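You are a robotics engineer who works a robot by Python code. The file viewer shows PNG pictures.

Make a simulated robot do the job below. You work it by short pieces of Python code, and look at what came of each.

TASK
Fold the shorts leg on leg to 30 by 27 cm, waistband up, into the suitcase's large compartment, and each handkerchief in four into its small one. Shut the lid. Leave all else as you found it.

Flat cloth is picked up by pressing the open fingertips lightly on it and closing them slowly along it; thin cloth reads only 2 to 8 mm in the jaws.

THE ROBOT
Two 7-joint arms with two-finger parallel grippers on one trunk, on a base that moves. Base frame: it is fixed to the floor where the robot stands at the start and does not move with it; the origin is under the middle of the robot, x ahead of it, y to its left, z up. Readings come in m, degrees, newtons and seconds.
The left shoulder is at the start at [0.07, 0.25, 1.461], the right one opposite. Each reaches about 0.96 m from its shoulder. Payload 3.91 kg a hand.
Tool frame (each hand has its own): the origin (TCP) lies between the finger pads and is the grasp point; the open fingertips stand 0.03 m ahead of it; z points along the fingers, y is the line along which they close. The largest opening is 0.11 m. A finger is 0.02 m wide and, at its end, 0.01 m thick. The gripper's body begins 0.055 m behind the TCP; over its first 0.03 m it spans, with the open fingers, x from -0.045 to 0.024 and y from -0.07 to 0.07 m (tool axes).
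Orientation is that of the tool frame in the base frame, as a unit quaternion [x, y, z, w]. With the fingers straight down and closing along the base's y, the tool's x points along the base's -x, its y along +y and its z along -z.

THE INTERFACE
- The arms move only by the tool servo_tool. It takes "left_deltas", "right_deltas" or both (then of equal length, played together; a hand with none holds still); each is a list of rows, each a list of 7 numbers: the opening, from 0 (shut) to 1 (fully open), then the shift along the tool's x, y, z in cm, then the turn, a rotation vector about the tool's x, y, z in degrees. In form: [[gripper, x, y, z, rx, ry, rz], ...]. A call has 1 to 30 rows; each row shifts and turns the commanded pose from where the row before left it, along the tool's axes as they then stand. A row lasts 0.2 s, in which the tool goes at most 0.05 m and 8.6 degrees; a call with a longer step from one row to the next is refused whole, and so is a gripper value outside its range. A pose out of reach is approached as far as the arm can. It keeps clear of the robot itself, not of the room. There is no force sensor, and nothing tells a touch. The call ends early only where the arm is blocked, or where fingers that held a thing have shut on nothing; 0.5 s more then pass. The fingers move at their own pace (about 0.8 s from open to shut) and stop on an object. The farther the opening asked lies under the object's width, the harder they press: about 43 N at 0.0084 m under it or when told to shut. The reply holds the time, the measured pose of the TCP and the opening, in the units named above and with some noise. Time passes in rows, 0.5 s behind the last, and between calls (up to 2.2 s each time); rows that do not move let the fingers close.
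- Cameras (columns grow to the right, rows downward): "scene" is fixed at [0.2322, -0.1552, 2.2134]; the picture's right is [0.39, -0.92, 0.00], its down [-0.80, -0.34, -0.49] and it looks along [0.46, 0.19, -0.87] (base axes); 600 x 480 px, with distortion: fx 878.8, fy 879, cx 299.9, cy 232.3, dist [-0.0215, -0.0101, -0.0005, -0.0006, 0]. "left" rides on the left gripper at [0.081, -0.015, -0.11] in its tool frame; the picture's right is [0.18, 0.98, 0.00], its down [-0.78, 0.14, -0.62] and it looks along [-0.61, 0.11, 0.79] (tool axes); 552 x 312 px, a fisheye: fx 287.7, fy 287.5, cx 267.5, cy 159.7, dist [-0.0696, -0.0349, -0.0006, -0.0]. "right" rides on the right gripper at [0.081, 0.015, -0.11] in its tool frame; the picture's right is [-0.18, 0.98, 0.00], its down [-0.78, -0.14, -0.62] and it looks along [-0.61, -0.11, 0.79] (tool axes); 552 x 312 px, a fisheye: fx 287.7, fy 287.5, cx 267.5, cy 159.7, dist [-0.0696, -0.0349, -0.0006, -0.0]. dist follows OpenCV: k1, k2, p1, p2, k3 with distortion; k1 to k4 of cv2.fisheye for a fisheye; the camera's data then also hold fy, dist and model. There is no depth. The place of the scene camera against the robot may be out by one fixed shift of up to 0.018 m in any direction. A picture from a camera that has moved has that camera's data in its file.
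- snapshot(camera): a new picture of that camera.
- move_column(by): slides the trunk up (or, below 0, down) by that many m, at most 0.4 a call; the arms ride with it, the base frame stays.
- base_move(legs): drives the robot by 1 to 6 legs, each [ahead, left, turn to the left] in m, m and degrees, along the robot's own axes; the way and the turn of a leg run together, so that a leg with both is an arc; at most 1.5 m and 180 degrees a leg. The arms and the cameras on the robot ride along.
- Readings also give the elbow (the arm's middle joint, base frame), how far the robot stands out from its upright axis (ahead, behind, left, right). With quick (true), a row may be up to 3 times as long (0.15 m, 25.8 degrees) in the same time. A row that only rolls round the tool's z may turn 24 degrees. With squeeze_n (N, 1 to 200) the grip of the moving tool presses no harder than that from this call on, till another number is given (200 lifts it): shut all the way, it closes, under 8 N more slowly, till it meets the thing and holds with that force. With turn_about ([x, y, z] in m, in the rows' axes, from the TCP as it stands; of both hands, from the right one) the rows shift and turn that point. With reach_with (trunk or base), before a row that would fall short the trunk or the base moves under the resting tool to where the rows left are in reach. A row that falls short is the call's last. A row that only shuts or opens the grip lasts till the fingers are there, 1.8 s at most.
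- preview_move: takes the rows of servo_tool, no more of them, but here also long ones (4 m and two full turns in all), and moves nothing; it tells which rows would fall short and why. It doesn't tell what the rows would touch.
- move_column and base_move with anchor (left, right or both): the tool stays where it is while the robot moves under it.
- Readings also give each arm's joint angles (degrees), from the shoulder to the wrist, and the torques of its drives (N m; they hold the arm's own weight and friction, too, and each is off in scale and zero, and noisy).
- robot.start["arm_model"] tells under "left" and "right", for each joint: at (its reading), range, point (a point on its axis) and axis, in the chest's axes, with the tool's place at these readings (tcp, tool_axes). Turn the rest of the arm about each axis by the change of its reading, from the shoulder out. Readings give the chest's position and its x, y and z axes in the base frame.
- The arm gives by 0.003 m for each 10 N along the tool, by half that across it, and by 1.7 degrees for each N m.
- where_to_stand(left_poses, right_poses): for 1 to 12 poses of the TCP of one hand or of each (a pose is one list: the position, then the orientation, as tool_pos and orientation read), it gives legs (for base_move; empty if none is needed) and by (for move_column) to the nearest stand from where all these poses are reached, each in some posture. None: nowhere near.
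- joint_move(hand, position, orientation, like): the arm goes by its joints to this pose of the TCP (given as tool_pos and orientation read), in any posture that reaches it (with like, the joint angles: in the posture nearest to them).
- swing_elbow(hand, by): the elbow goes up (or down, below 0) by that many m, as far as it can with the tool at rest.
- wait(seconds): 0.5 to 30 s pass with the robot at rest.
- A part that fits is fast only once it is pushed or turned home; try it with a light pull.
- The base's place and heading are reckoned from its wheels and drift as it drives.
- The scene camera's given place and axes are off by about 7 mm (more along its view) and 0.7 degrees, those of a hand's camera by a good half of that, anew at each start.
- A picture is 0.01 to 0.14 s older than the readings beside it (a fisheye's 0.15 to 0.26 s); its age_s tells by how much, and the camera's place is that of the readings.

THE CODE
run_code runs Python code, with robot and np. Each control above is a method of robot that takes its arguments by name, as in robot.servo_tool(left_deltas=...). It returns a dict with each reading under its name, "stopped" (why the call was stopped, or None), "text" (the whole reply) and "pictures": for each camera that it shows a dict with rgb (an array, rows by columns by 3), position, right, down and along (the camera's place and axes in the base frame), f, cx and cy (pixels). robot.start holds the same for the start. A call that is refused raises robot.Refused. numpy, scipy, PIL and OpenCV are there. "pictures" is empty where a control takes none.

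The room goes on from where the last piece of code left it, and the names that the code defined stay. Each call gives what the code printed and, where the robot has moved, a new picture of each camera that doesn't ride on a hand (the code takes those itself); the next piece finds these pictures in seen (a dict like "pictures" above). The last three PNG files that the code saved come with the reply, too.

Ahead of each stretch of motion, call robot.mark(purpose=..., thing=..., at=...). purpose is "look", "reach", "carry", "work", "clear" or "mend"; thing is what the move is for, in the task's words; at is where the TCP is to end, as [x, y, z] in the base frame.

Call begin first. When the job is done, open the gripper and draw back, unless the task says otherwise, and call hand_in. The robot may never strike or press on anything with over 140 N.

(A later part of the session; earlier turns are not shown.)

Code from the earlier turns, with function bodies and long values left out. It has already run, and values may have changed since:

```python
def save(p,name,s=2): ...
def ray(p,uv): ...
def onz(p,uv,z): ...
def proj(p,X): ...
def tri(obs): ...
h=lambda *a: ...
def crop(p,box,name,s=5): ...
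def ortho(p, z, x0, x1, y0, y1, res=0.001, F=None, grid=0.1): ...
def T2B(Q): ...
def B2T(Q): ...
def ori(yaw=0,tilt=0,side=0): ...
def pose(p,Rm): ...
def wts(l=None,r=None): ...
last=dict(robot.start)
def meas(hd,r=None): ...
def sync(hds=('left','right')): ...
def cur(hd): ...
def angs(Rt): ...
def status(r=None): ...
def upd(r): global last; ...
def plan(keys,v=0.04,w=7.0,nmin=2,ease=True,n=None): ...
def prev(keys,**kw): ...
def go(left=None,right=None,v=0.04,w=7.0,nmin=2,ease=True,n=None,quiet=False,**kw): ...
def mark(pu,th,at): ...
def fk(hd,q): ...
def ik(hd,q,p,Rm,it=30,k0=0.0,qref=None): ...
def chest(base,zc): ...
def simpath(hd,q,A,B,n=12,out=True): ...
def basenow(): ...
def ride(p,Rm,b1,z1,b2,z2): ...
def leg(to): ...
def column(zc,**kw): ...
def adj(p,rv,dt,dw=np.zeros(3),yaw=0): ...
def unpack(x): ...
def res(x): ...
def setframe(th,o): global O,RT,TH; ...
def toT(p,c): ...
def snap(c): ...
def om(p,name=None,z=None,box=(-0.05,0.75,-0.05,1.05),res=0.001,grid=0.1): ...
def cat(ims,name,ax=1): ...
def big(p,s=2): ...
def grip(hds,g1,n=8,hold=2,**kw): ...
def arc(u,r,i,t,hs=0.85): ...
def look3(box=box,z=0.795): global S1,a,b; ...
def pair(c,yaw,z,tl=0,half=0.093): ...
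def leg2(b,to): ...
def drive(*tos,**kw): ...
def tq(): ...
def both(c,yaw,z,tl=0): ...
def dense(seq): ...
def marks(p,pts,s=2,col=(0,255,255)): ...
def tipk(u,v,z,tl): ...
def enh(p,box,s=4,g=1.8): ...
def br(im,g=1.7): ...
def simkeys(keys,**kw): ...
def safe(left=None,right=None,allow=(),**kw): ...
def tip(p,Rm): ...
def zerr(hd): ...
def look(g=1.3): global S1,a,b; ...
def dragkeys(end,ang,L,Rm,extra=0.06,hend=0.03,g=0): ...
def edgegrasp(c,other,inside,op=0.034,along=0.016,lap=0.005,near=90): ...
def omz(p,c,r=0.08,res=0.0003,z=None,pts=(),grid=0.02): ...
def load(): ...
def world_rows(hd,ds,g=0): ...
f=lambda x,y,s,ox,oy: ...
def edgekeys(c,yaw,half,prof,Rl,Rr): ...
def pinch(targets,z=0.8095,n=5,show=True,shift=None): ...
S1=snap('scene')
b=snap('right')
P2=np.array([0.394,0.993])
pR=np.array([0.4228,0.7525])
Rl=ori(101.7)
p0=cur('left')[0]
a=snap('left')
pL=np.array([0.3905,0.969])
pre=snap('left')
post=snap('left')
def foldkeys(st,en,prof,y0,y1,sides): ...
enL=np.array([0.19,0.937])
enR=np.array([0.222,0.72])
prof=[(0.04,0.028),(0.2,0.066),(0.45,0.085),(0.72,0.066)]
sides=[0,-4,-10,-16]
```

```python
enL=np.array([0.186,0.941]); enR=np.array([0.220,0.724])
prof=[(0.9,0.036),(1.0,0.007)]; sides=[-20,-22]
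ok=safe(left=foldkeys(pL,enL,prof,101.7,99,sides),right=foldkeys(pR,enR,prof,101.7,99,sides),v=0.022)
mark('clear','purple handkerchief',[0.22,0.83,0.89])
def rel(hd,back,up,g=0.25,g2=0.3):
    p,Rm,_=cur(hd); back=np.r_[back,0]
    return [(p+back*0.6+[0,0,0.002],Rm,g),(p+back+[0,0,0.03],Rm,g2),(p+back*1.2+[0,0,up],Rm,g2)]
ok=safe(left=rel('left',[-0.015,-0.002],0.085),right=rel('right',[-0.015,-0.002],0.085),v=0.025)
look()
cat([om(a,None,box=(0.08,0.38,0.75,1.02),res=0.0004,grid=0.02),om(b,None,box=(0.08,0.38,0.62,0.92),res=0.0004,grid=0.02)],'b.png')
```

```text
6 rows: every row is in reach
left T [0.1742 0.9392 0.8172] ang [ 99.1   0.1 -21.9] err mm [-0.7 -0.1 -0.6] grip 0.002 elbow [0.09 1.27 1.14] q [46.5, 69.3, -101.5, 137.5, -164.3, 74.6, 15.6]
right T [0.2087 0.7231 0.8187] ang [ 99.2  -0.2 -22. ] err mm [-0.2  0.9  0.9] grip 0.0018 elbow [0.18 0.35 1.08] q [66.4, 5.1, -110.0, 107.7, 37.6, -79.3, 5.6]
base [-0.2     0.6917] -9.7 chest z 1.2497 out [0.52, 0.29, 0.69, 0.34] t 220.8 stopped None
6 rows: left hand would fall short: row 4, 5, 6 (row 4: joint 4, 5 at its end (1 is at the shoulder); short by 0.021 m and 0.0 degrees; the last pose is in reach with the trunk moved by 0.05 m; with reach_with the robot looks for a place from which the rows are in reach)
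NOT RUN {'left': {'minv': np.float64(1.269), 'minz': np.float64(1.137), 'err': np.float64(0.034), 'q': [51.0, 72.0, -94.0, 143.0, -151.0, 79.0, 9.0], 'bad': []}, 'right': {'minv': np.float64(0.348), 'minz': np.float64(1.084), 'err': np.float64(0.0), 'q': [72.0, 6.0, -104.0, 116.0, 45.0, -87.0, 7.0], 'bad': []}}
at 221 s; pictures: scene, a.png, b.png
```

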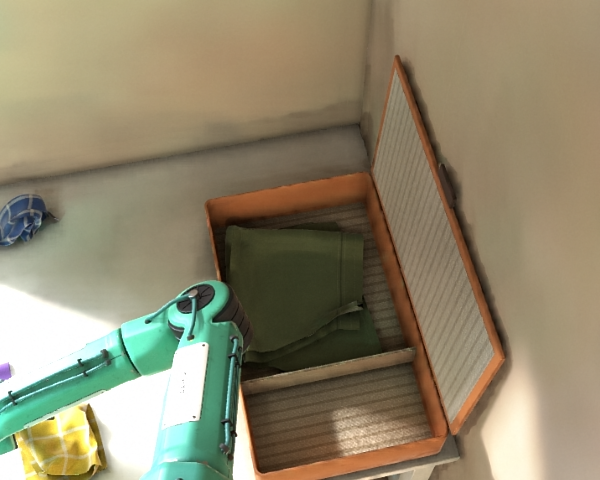

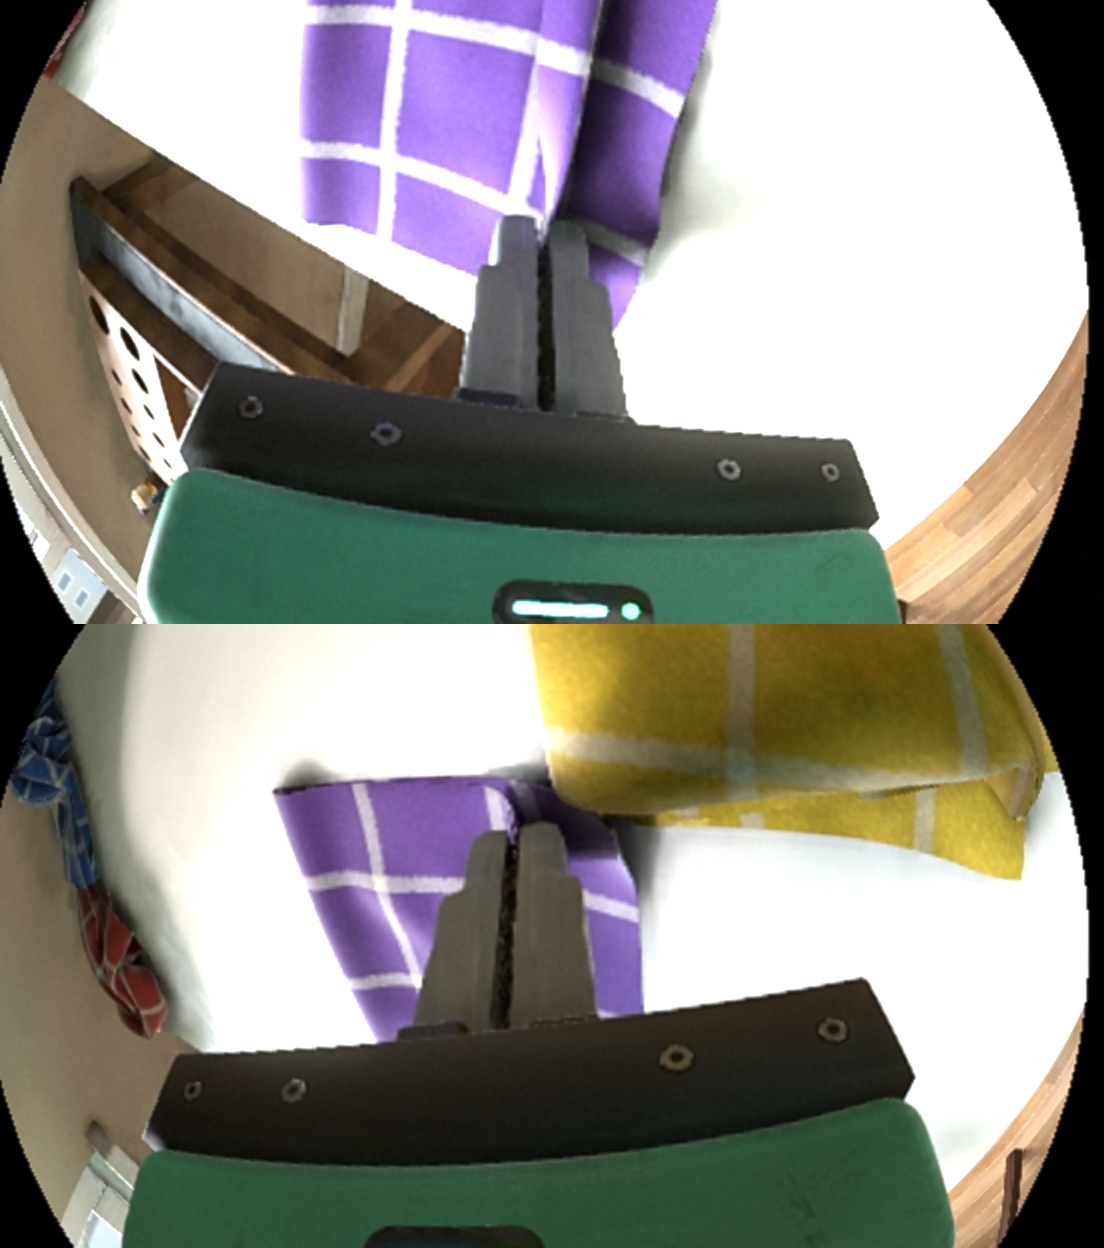

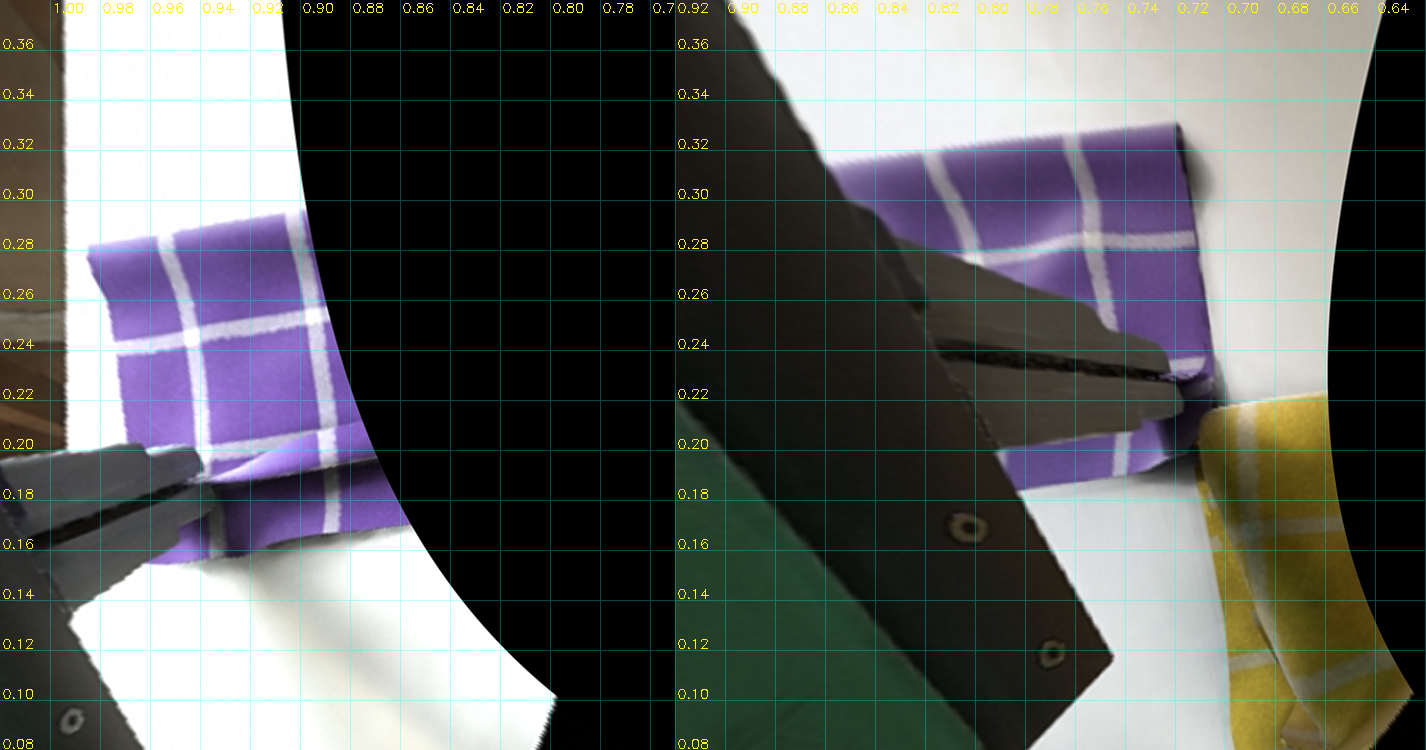

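```python
pl=cur('left')[0]; pr=cur('right')[0]
kl=[(pl+[-0.003,0,0.007],ori(99,0,-20),0.22),(pl+[0.004,0,0.04],ori(95,0,-10),0.3),(np.array([0.28,0.98,0.93]),ori(55),0.3),(np.array([0.46,1.0,0.97]),ori(0),0.3)]
kr=[(pr+[-0.003,0,0.007],ori(99,0,-20),0.22),(pr+[0.0,0,0.04],ori(102,0,-10),0.3),(np.array([0.22,0.75,0.90]),ori(140),0.5),(np.array([0.24,0.835,0.91]),ori(185),0.6)]
mark('clear','purple handkerchief',[0.24,0.835,0.91])
ok=safe(left=kl,right=kr,v=0.04,w=8.4)
look()
cat([om(b,None,box=(0.08,0.38,0.62,1.02),res=0.0005,grid=0.02),om(a,None,box=(0.42,0.72,0.62,1.02),res=0.0005,grid=0.02,z=0.79)],'b.png')
```

```text
15 rows: every row is in reach
left T [0.4592 0.9997 0.9701] ang [ 0. -0.  0.] err mm [-0.8 -0.3  0.1] grip 0.033 elbow [0.17 1.23 1.21] q [79.2, 62.0, -88.0, 94.1, -95.9, 82.7, -137.6]
right T [0.2401 0.8362 0.9101] ang [-175.     0.2    0.3] err mm [0.1 1.2 0.1] grip 0.0658 elbow [0.22 0.47 1.17] q [79.1, -12.4, -102.1, 85.5, 80.0, -79.8, -94.8]
base [-0.2     0.6917] -9.7 chest z 1.2494 out [0.65, 0.29, 0.67, 0.32] t 224.4 stopped None
at 224 s; pictures: scene, a.png, b.png
```

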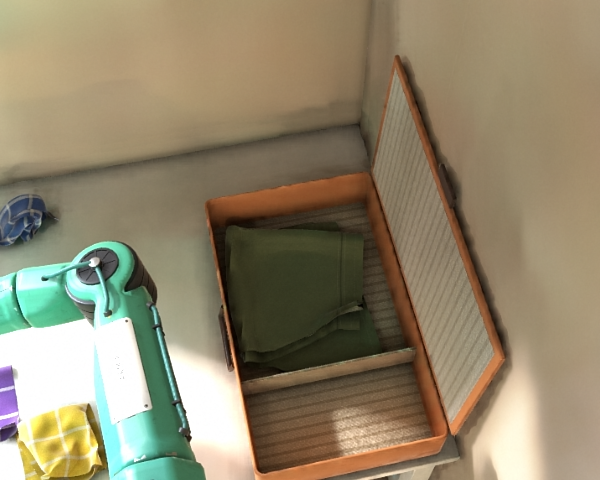

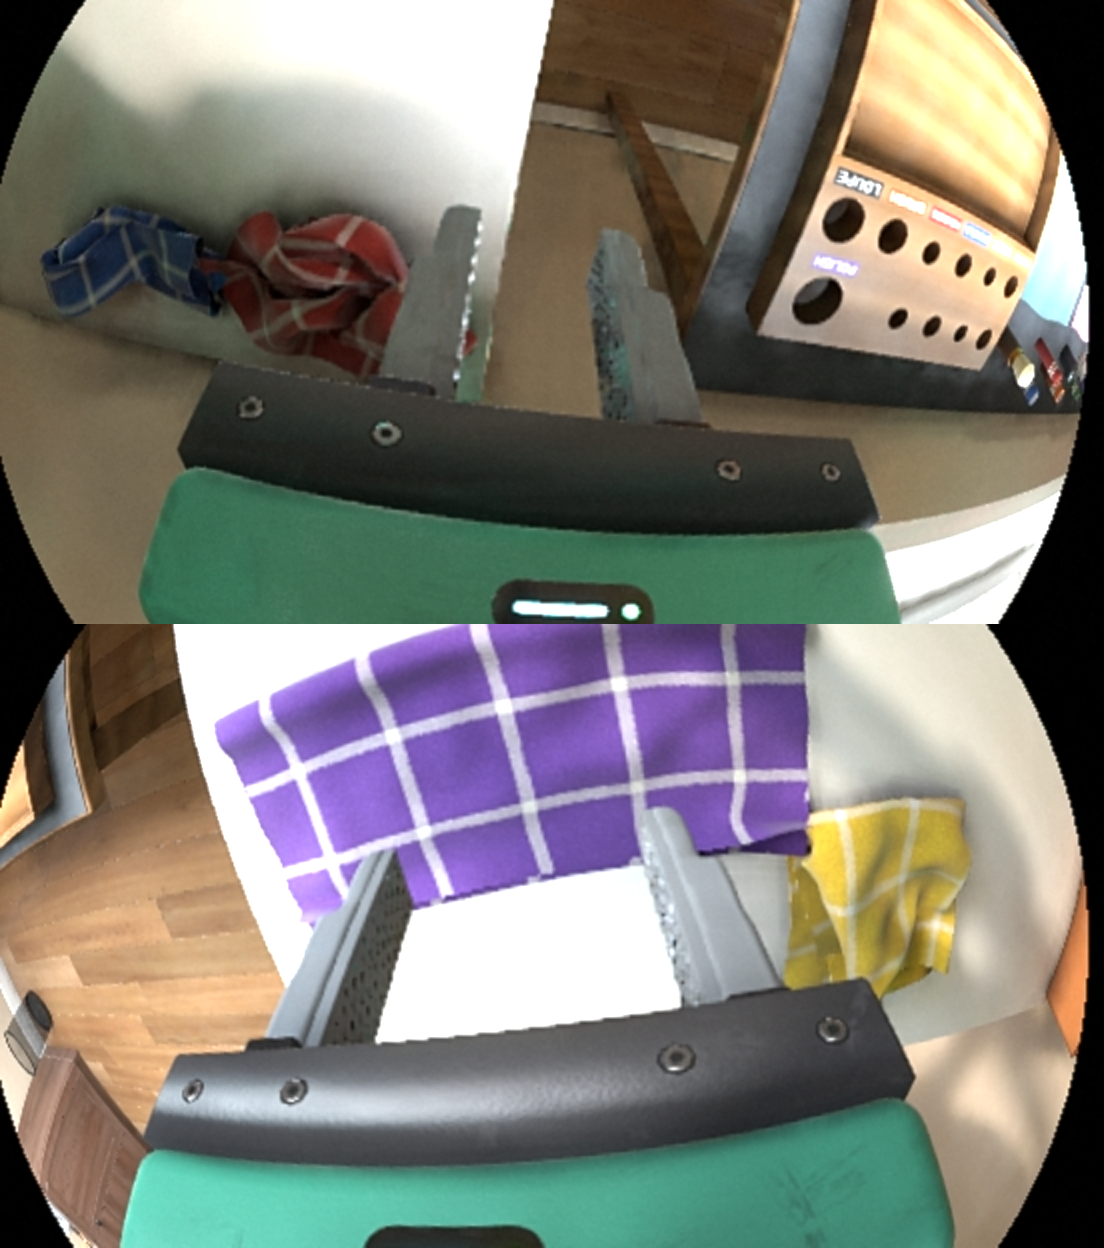

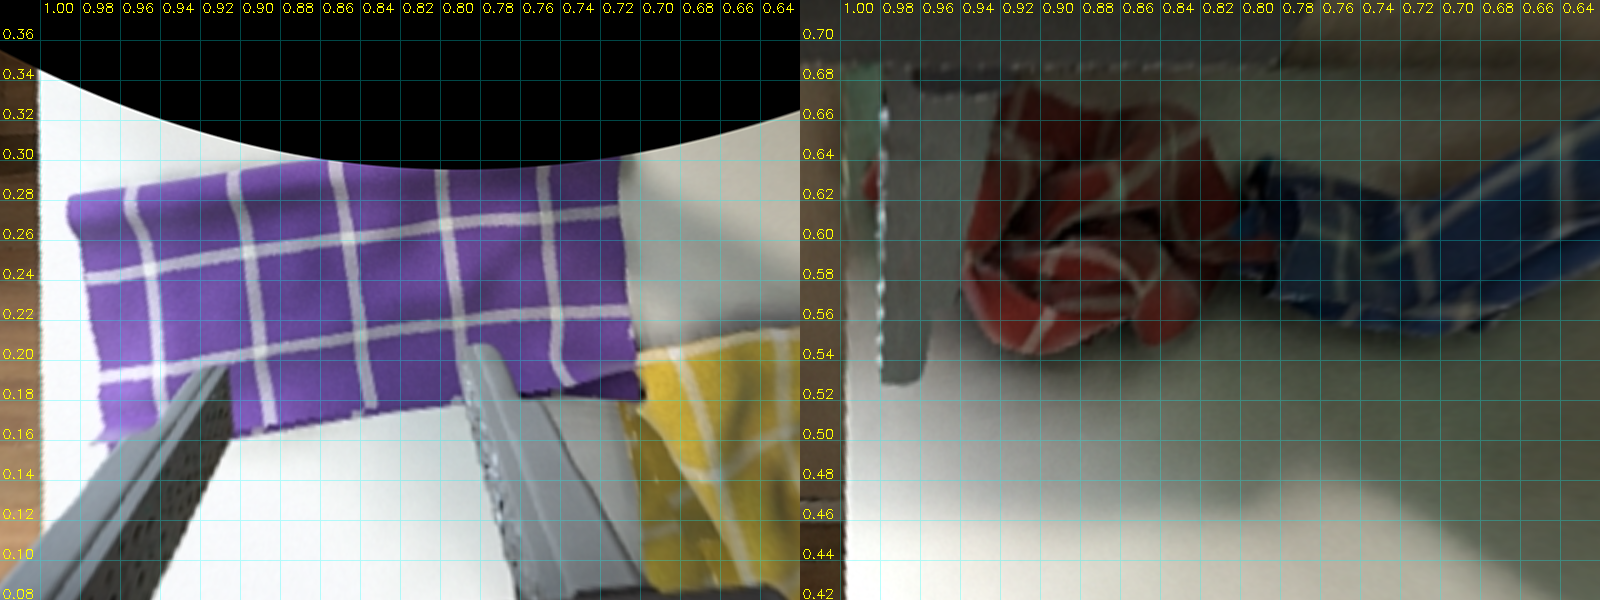

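```python
pc=np.array([0.238,0.8415]); Rr=ori(188)
mark('reach','purple handkerchief',[pc[0],pc[1],0.81])
go(right=[(tip([pc[0],pc[1],0.80],Rr),Rr,0.52),(tip([pc[0],pc[1],0.7795],Rr),Rr,0.52)],v=0.03,quiet=True)
print('give',zerr('right')); pre=snap('right')
grip(['right'],0.0,n=6,hold=0)
post=snap('right'); print(last['right_grip_width'])
cat([br(big(pre),1.1),br(big(post),1.1)],'c.png',0)
```

```text
give 0.0033999999999999586
0.0085
at 228 s; pictures: scene, c.png
```

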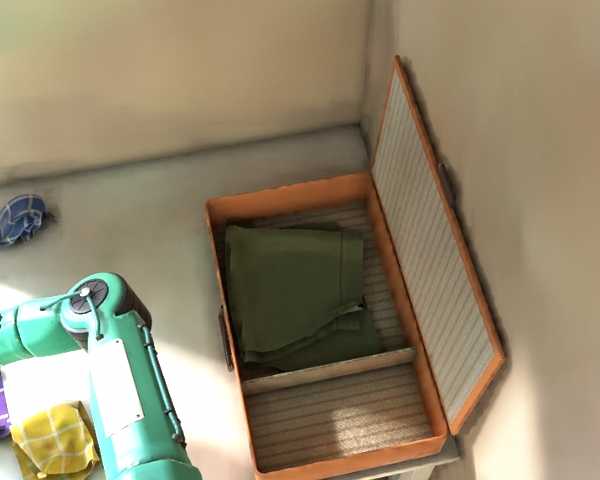

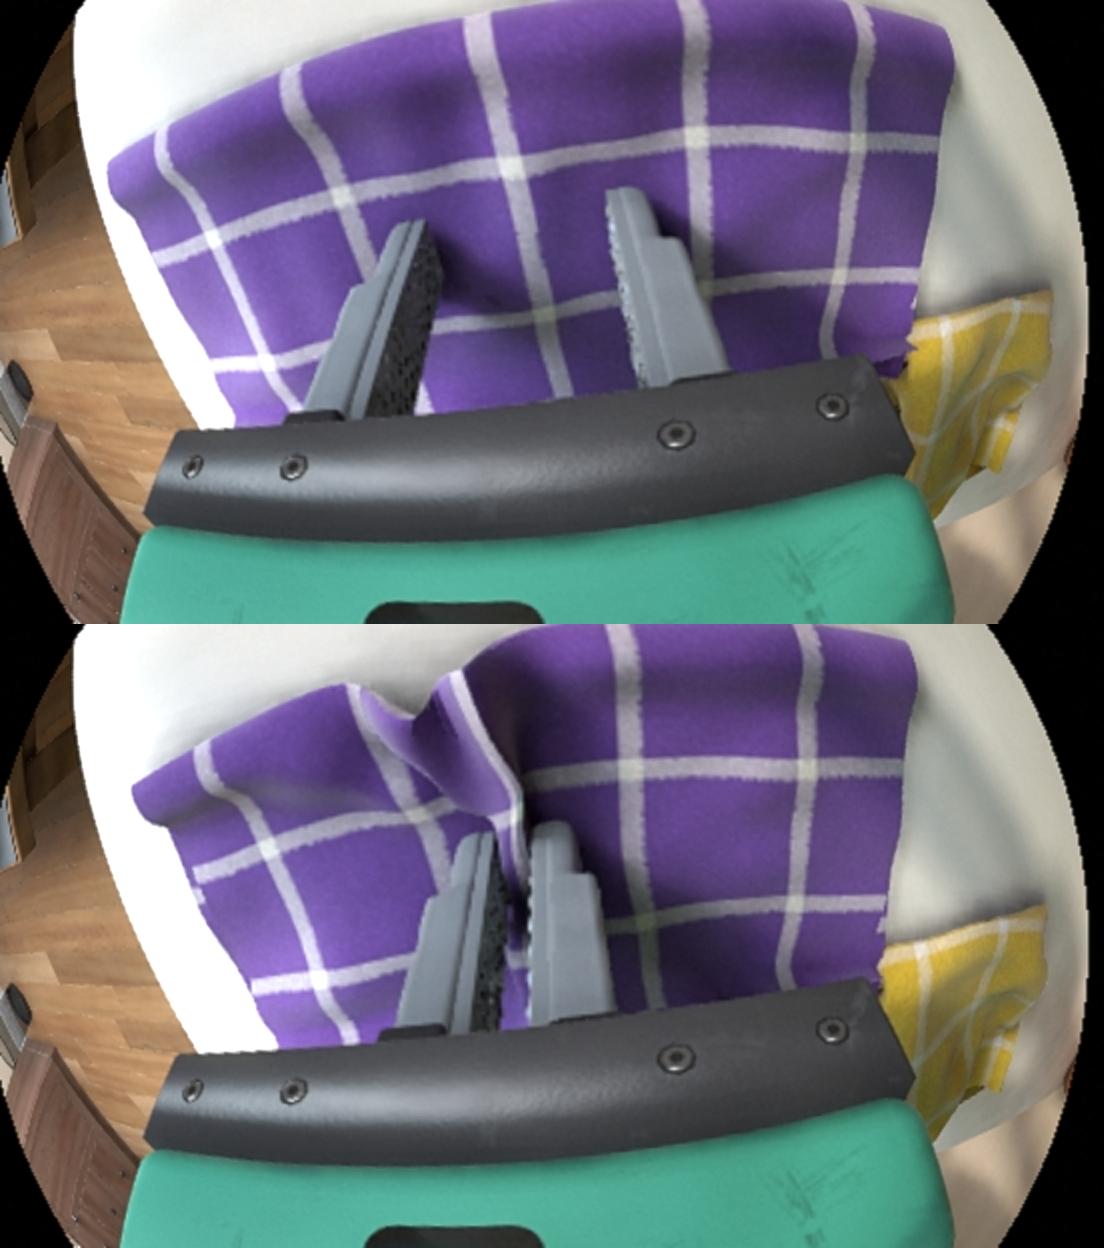

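```python
look(); print(b['right_grip_width'] if 'right_grip_width' in b else None, last['right_grip_width'])
cat([om(b,None,box=(0.04,0.38,0.54,0.98),res=0.0005,grid=0.02,z=0.785),om(S1,None,box=(0.04,0.38,0.54,0.78),res=0.0005,grid=0.02,z=0.788)],'b.png')
```

```text
None 0.0085
at 228 s; pictures: a.png, b.png
```

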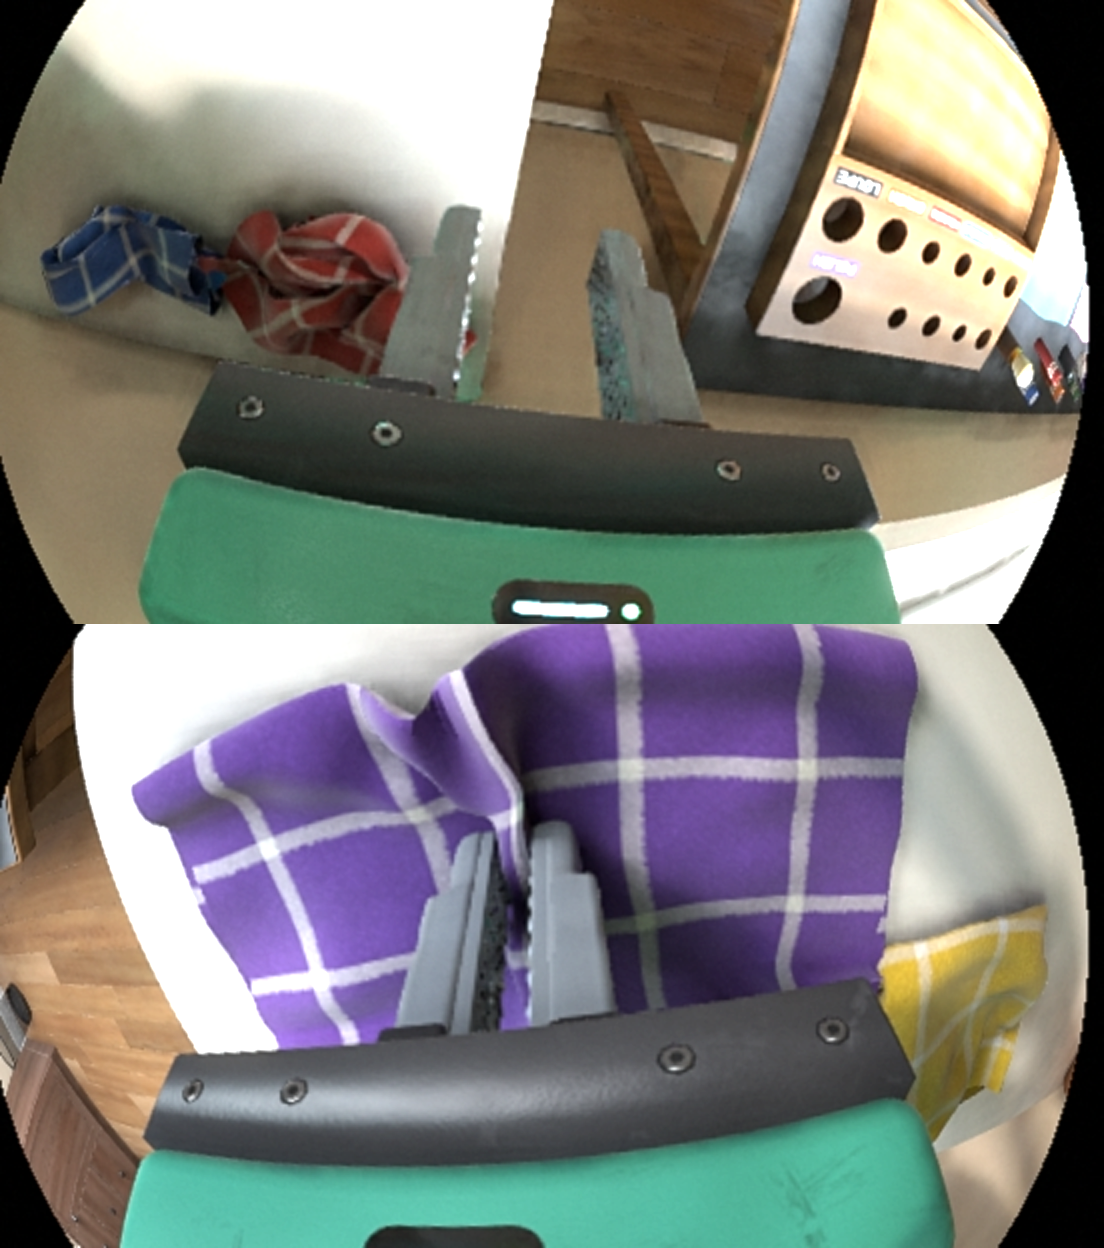

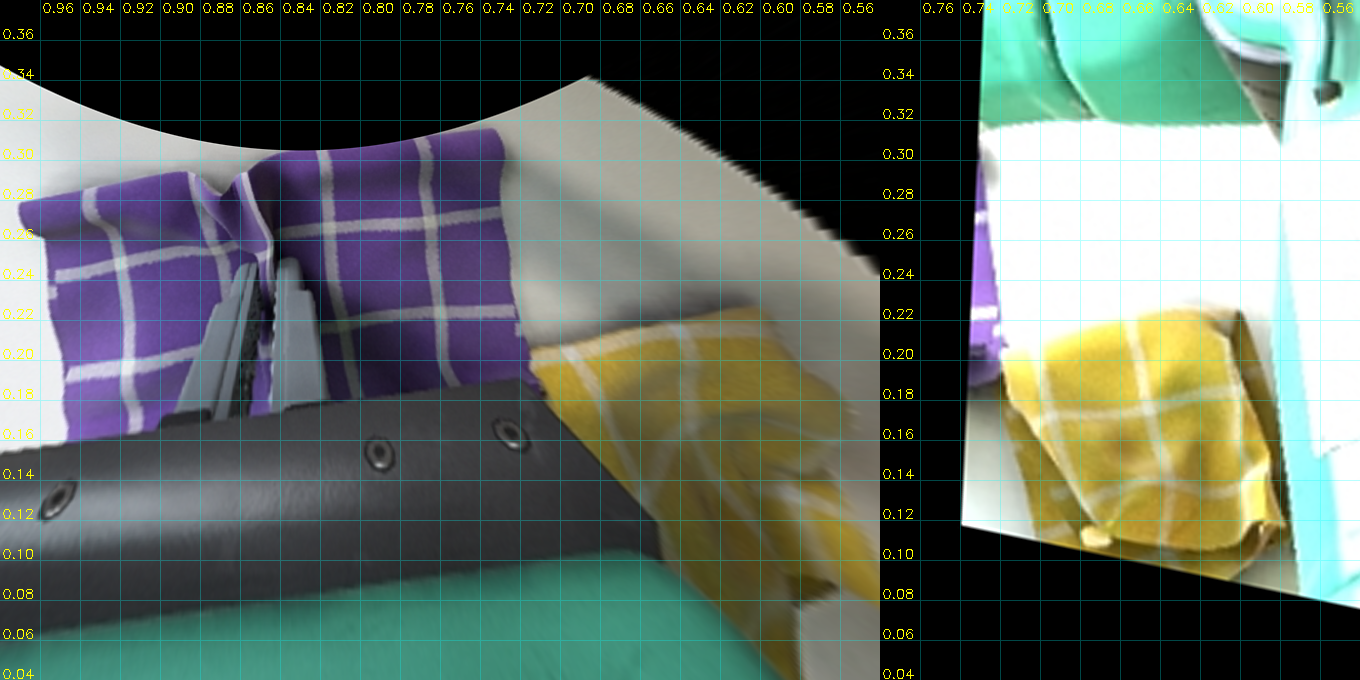

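```python
LK=np.array([0.19,0.718])
def about(ang,e,n,hh,side=0,g=0):
    E=np.array([np.cos(np.radians(ang)),np.sin(np.radians(ang))]); N=np.array([-E[1],E[0]])
    p=LK+e*E+n*N; Rm=ori(180+ang,0,side)
    return (tip([p[0],p[1],0.783+hh],Rm),Rm,g)
print(about(8,0.0647,0.1156,0)[0],cur('right')[0])
mark('work','purple handkerchief',[0.25,0.73,0.93])
ks=[about(8,0.0647,0.108,0.03),about(8,0.064,0.078,0.075),about(8,0.063,0.035,0.108),about(4,0.063,0.008,0.122)]
ok=safe(right=ks,v=0.022)
look(1.1)
cat([enh(S1,(0,350,130,480),5,1.0)],'b.png')
```

```text
[0.238  0.8415 0.813 ] [0.238  0.8415 0.8095]
10 rows: every row is in reach
left T [0.4595 0.9999 0.9696] ang [ 0.2 -0.   0. ] err mm [-0.5 -0.1 -0.4] grip 0.033 elbow [0.17 1.23 1.21] q [79.0, 62.0, -88.1, 94.1, -96.0, 82.5, -137.6]
right T [0.2529 0.7309 0.9355] ang [-175.8   -0.1    0. ] err mm [0.7 0.5 0.5] grip 0.0083 elbow [0.22 0.37 1.2 ] q [83.5, 2.4, -102.1, 99.3, 81.1, -78.9, -95.6]
base [-0.2     0.6917] -9.7 chest z 1.2507 out [0.65, 0.29, 0.67, 0.31] t 230.4 stopped None
at 230 s; pictures: scene, a.png, b.png
```

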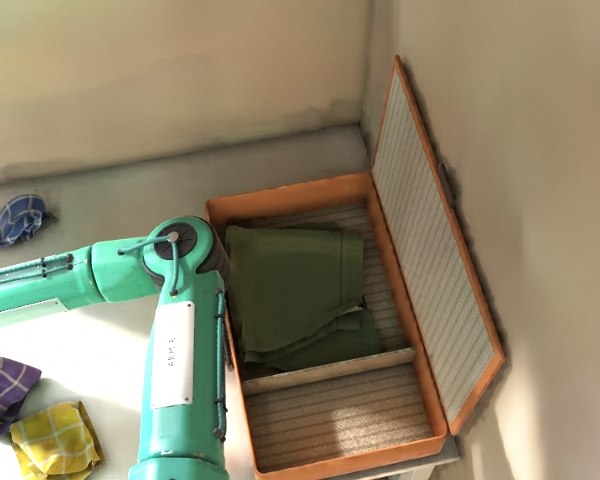

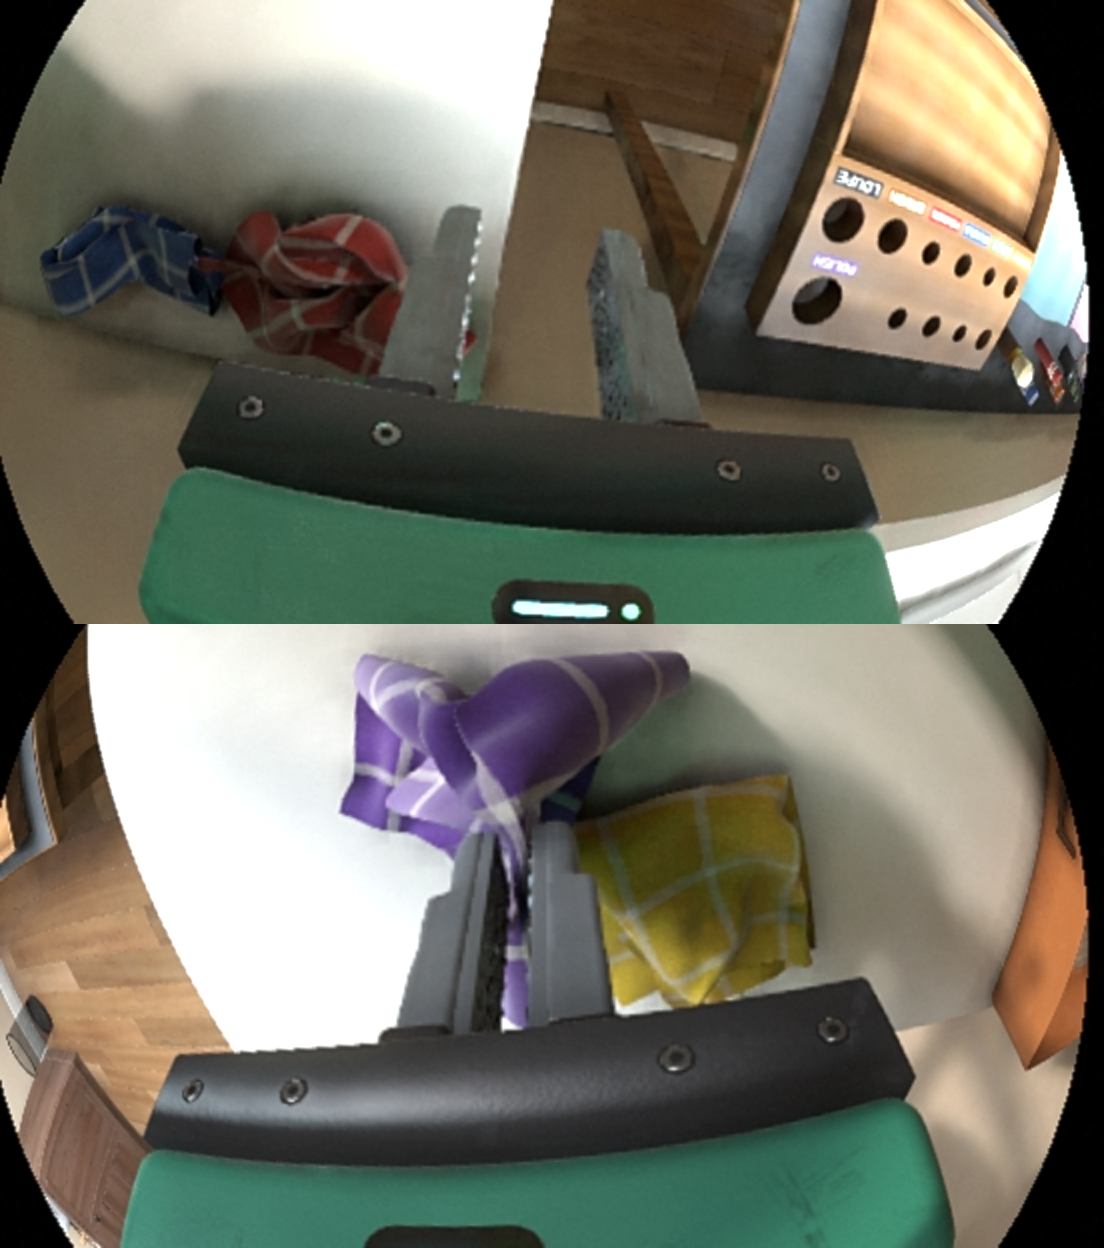

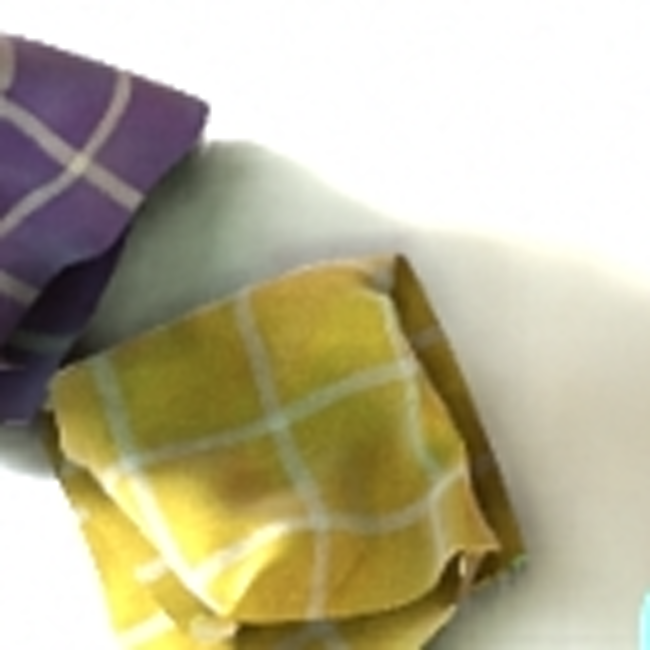

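```python
print(tri([(b,h(688,662-624)),(S1,f(207,108,5,0,350))]))
print(tri([(b,h(601,722-624)),(S1,f(78,166,5,0,350))]))
for px in [(342,812-624),(357,665-624),(388,803-624),(600,757-624),(578,822-624)]:
    print(px,[onz(b,h(*px),z)[0].round(3) for z in (0.783,0.80,0.82)])
cat([enh(b,(150,0,420,220),5,1.2)],'b.png')
```

```text
(array([0.2879, 0.6591, 0.7954]), [array([-0.3,  0.2]), array([ 0.1, -0.2])])
(array([0.2665, 0.7   , 0.8155]), [array([ 1.6, -0.8]), array([-0.8,  0.5])])
(342, 188) [array([0.225, 0.834, 0.783]), array([0.232, 0.827, 0.8  ]), array([0.24 , 0.818, 0.82 ])]
(357, 41) [array([0.302, 0.809, 0.783]), array([0.304, 0.803, 0.8  ]), array([0.306, 0.796, 0.82 ])]
(388, 179) [array([0.226, 0.808, 0.783]), array([0.233, 0.802, 0.8  ]), array([0.241, 0.795, 0.82 ])]
(600, 133) [array([0.238, 0.7  , 0.783]), array([0.244, 0.702, 0.8  ]), array([0.252, 0.703, 0.82 ])]
(578, 198) [array([0.204, 0.713, 0.783]), array([0.212, 0.714, 0.8  ]), array([0.222, 0.714, 0.82 ])]
at 230 s; pictures: b.png
```

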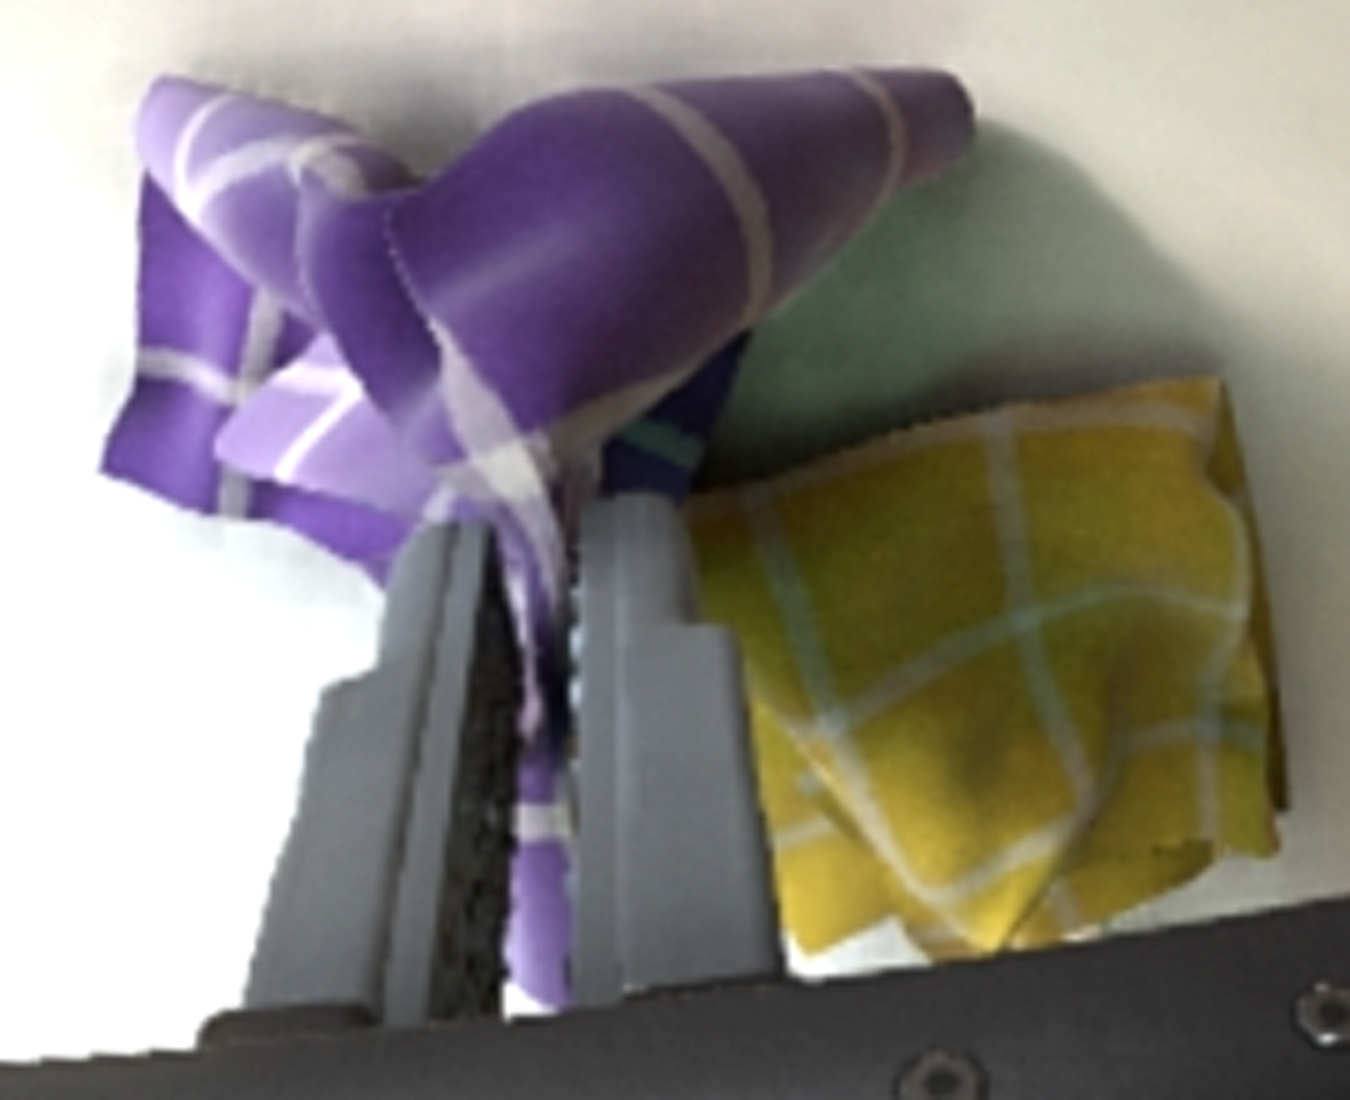

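```python
mark('mend','purple handkerchief',[0.22,0.84,0.88])
Rr=ori(170,0,-22); Rl=ori(25)
kr=[(tip([0.28,0.71,0.885],ori(178,0,-10)),ori(178,0,-10),0),(tip([0.305,0.685,0.848],Rr),Rr,0)]
kl=[(np.array([0.33,0.95,0.96]),ori(12),0.33),(np.array([0.205,0.865,0.905]),Rl,0.33)]
ok=safe(left=kl,right=kr,v=0.035)
look(1.1)
cat([om(a,None,box=(0.1,0.42,0.62,0.95),res=0.0004,grid=0.02,z=0.783),enh(S1,(0,320,130,480),5,1.0)],'b.png')
```

```text
11 rows: every row is in reach
left T [0.2043 0.8642 0.905 ] ang [24.9  0.   0.3] err mm [-0.7 -0.8  0. ] grip 0.036 elbow [0.16 1.23 1.17] q [67.4, 60.6, -95.2, 135.1, -115.9, 81.0, -68.0]
right T [0.303  0.6747 0.8761] ang [169.9  -0.3 -22.1] err mm [-0.1  0.8  0.3] grip 0.0083 elbow [0.17 0.26 1.13] q [72.4, 18.9, -98.5, 99.8, 72.8, -57.4, -96.5]
base [-0.2001  0.6917] -9.6 chest z 1.2483 out [0.6, 0.29, 0.66, 0.43] t 233.2 stopped None
at 233 s; pictures: scene, a.png, b.png
```

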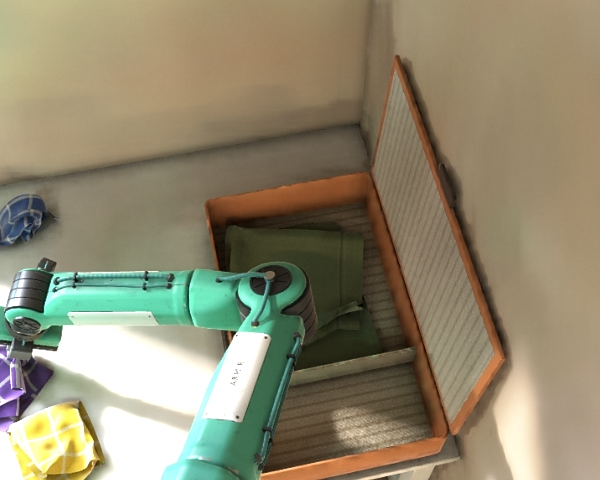

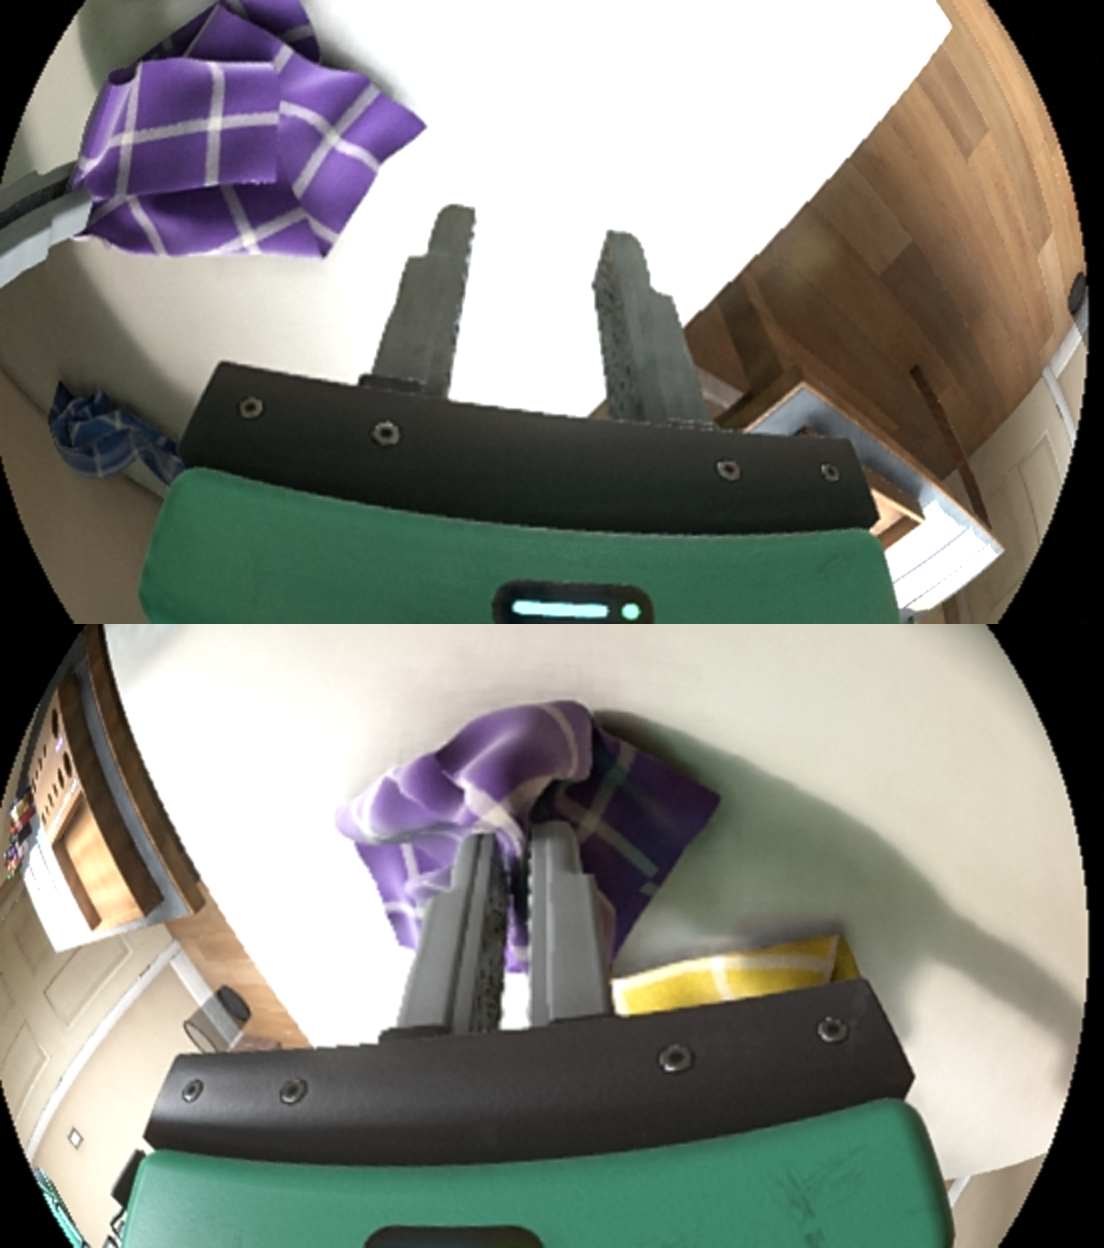

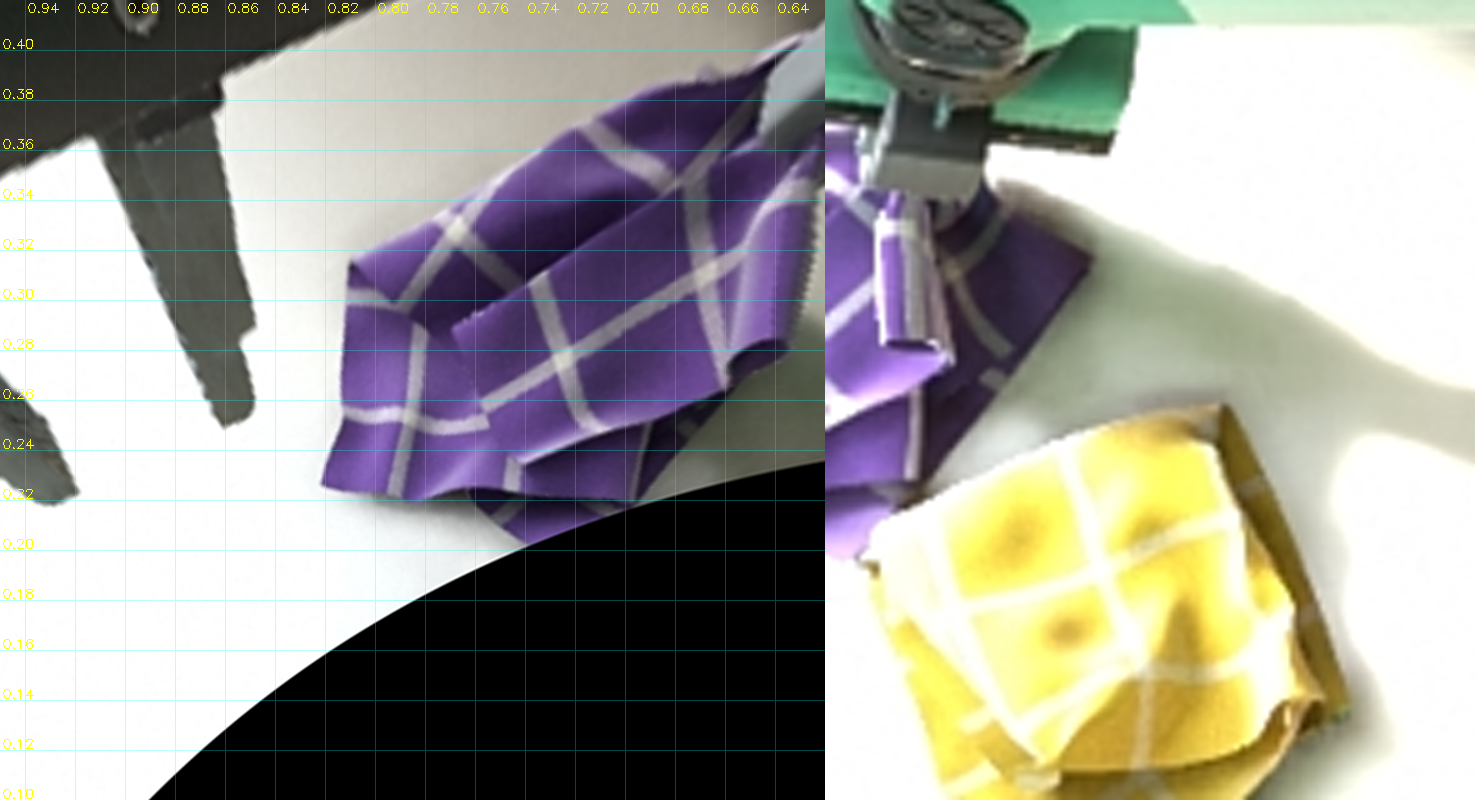

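```python
Rl=ori(38); pL=np.array([0.2335,0.8115])
print(simkeys({'left':[(tip([pL[0],pL[1],0.779],Rl),Rl,0.33)]}))
mark('reach','purple handkerchief',[pL[0],pL[1],0.81])
ok=safe(left=[(tip([pL[0]-0.002,pL[1]+0.003,0.80],Rl),Rl,0.33),(tip([pL[0],pL[1],0.779],Rl),Rl,0.33)],v=0.025)
print('give',zerr('left')); pre=snap('left')
if ok:
    grip(['left'],0.0,n=4,hold=0)
post=snap('left'); print(last['left_grip_width'])
cat([enh(pre,(100,0,400,200),3,1.1),enh(post,(100,0,400,200),3,1.1)],'c.png')
```

```text
{'left': {'minv': np.float64(1.165), 'minz': np.float64(1.103), 'err': np.float64(0.0), 'q': [59.0, 48.0, -97.0, 119.0, -123.0, 75.0, -56.0], 'bad': []}}
7 rows: every row is in reach
left T [0.2329 0.8108 0.812 ] ang [38.   0.  -0.2] err mm [-0.6 -0.7  3. ] grip 0.036 elbow [0.2  1.17 1.11] q [59.7, 48.3, -97.3, 120.5, -123.7, 75.6, -54.2]
right T [0.3024 0.674  0.8763] ang [169.9  -0.4 -21.9] err mm [-0.7  0.1  0.5] grip 0.0083 elbow [0.17 0.26 1.13] q [72.3, 18.9, -98.5, 99.7, 72.8, -57.3, -96.6]
base [-0.2001  0.6917] -9.7 chest z 1.2491 out [0.6, 0.29, 0.61, 0.43] t 235.1 stopped None
give 0.0030000000000001137
0.002
at 242 s; pictures: scene, c.png
```

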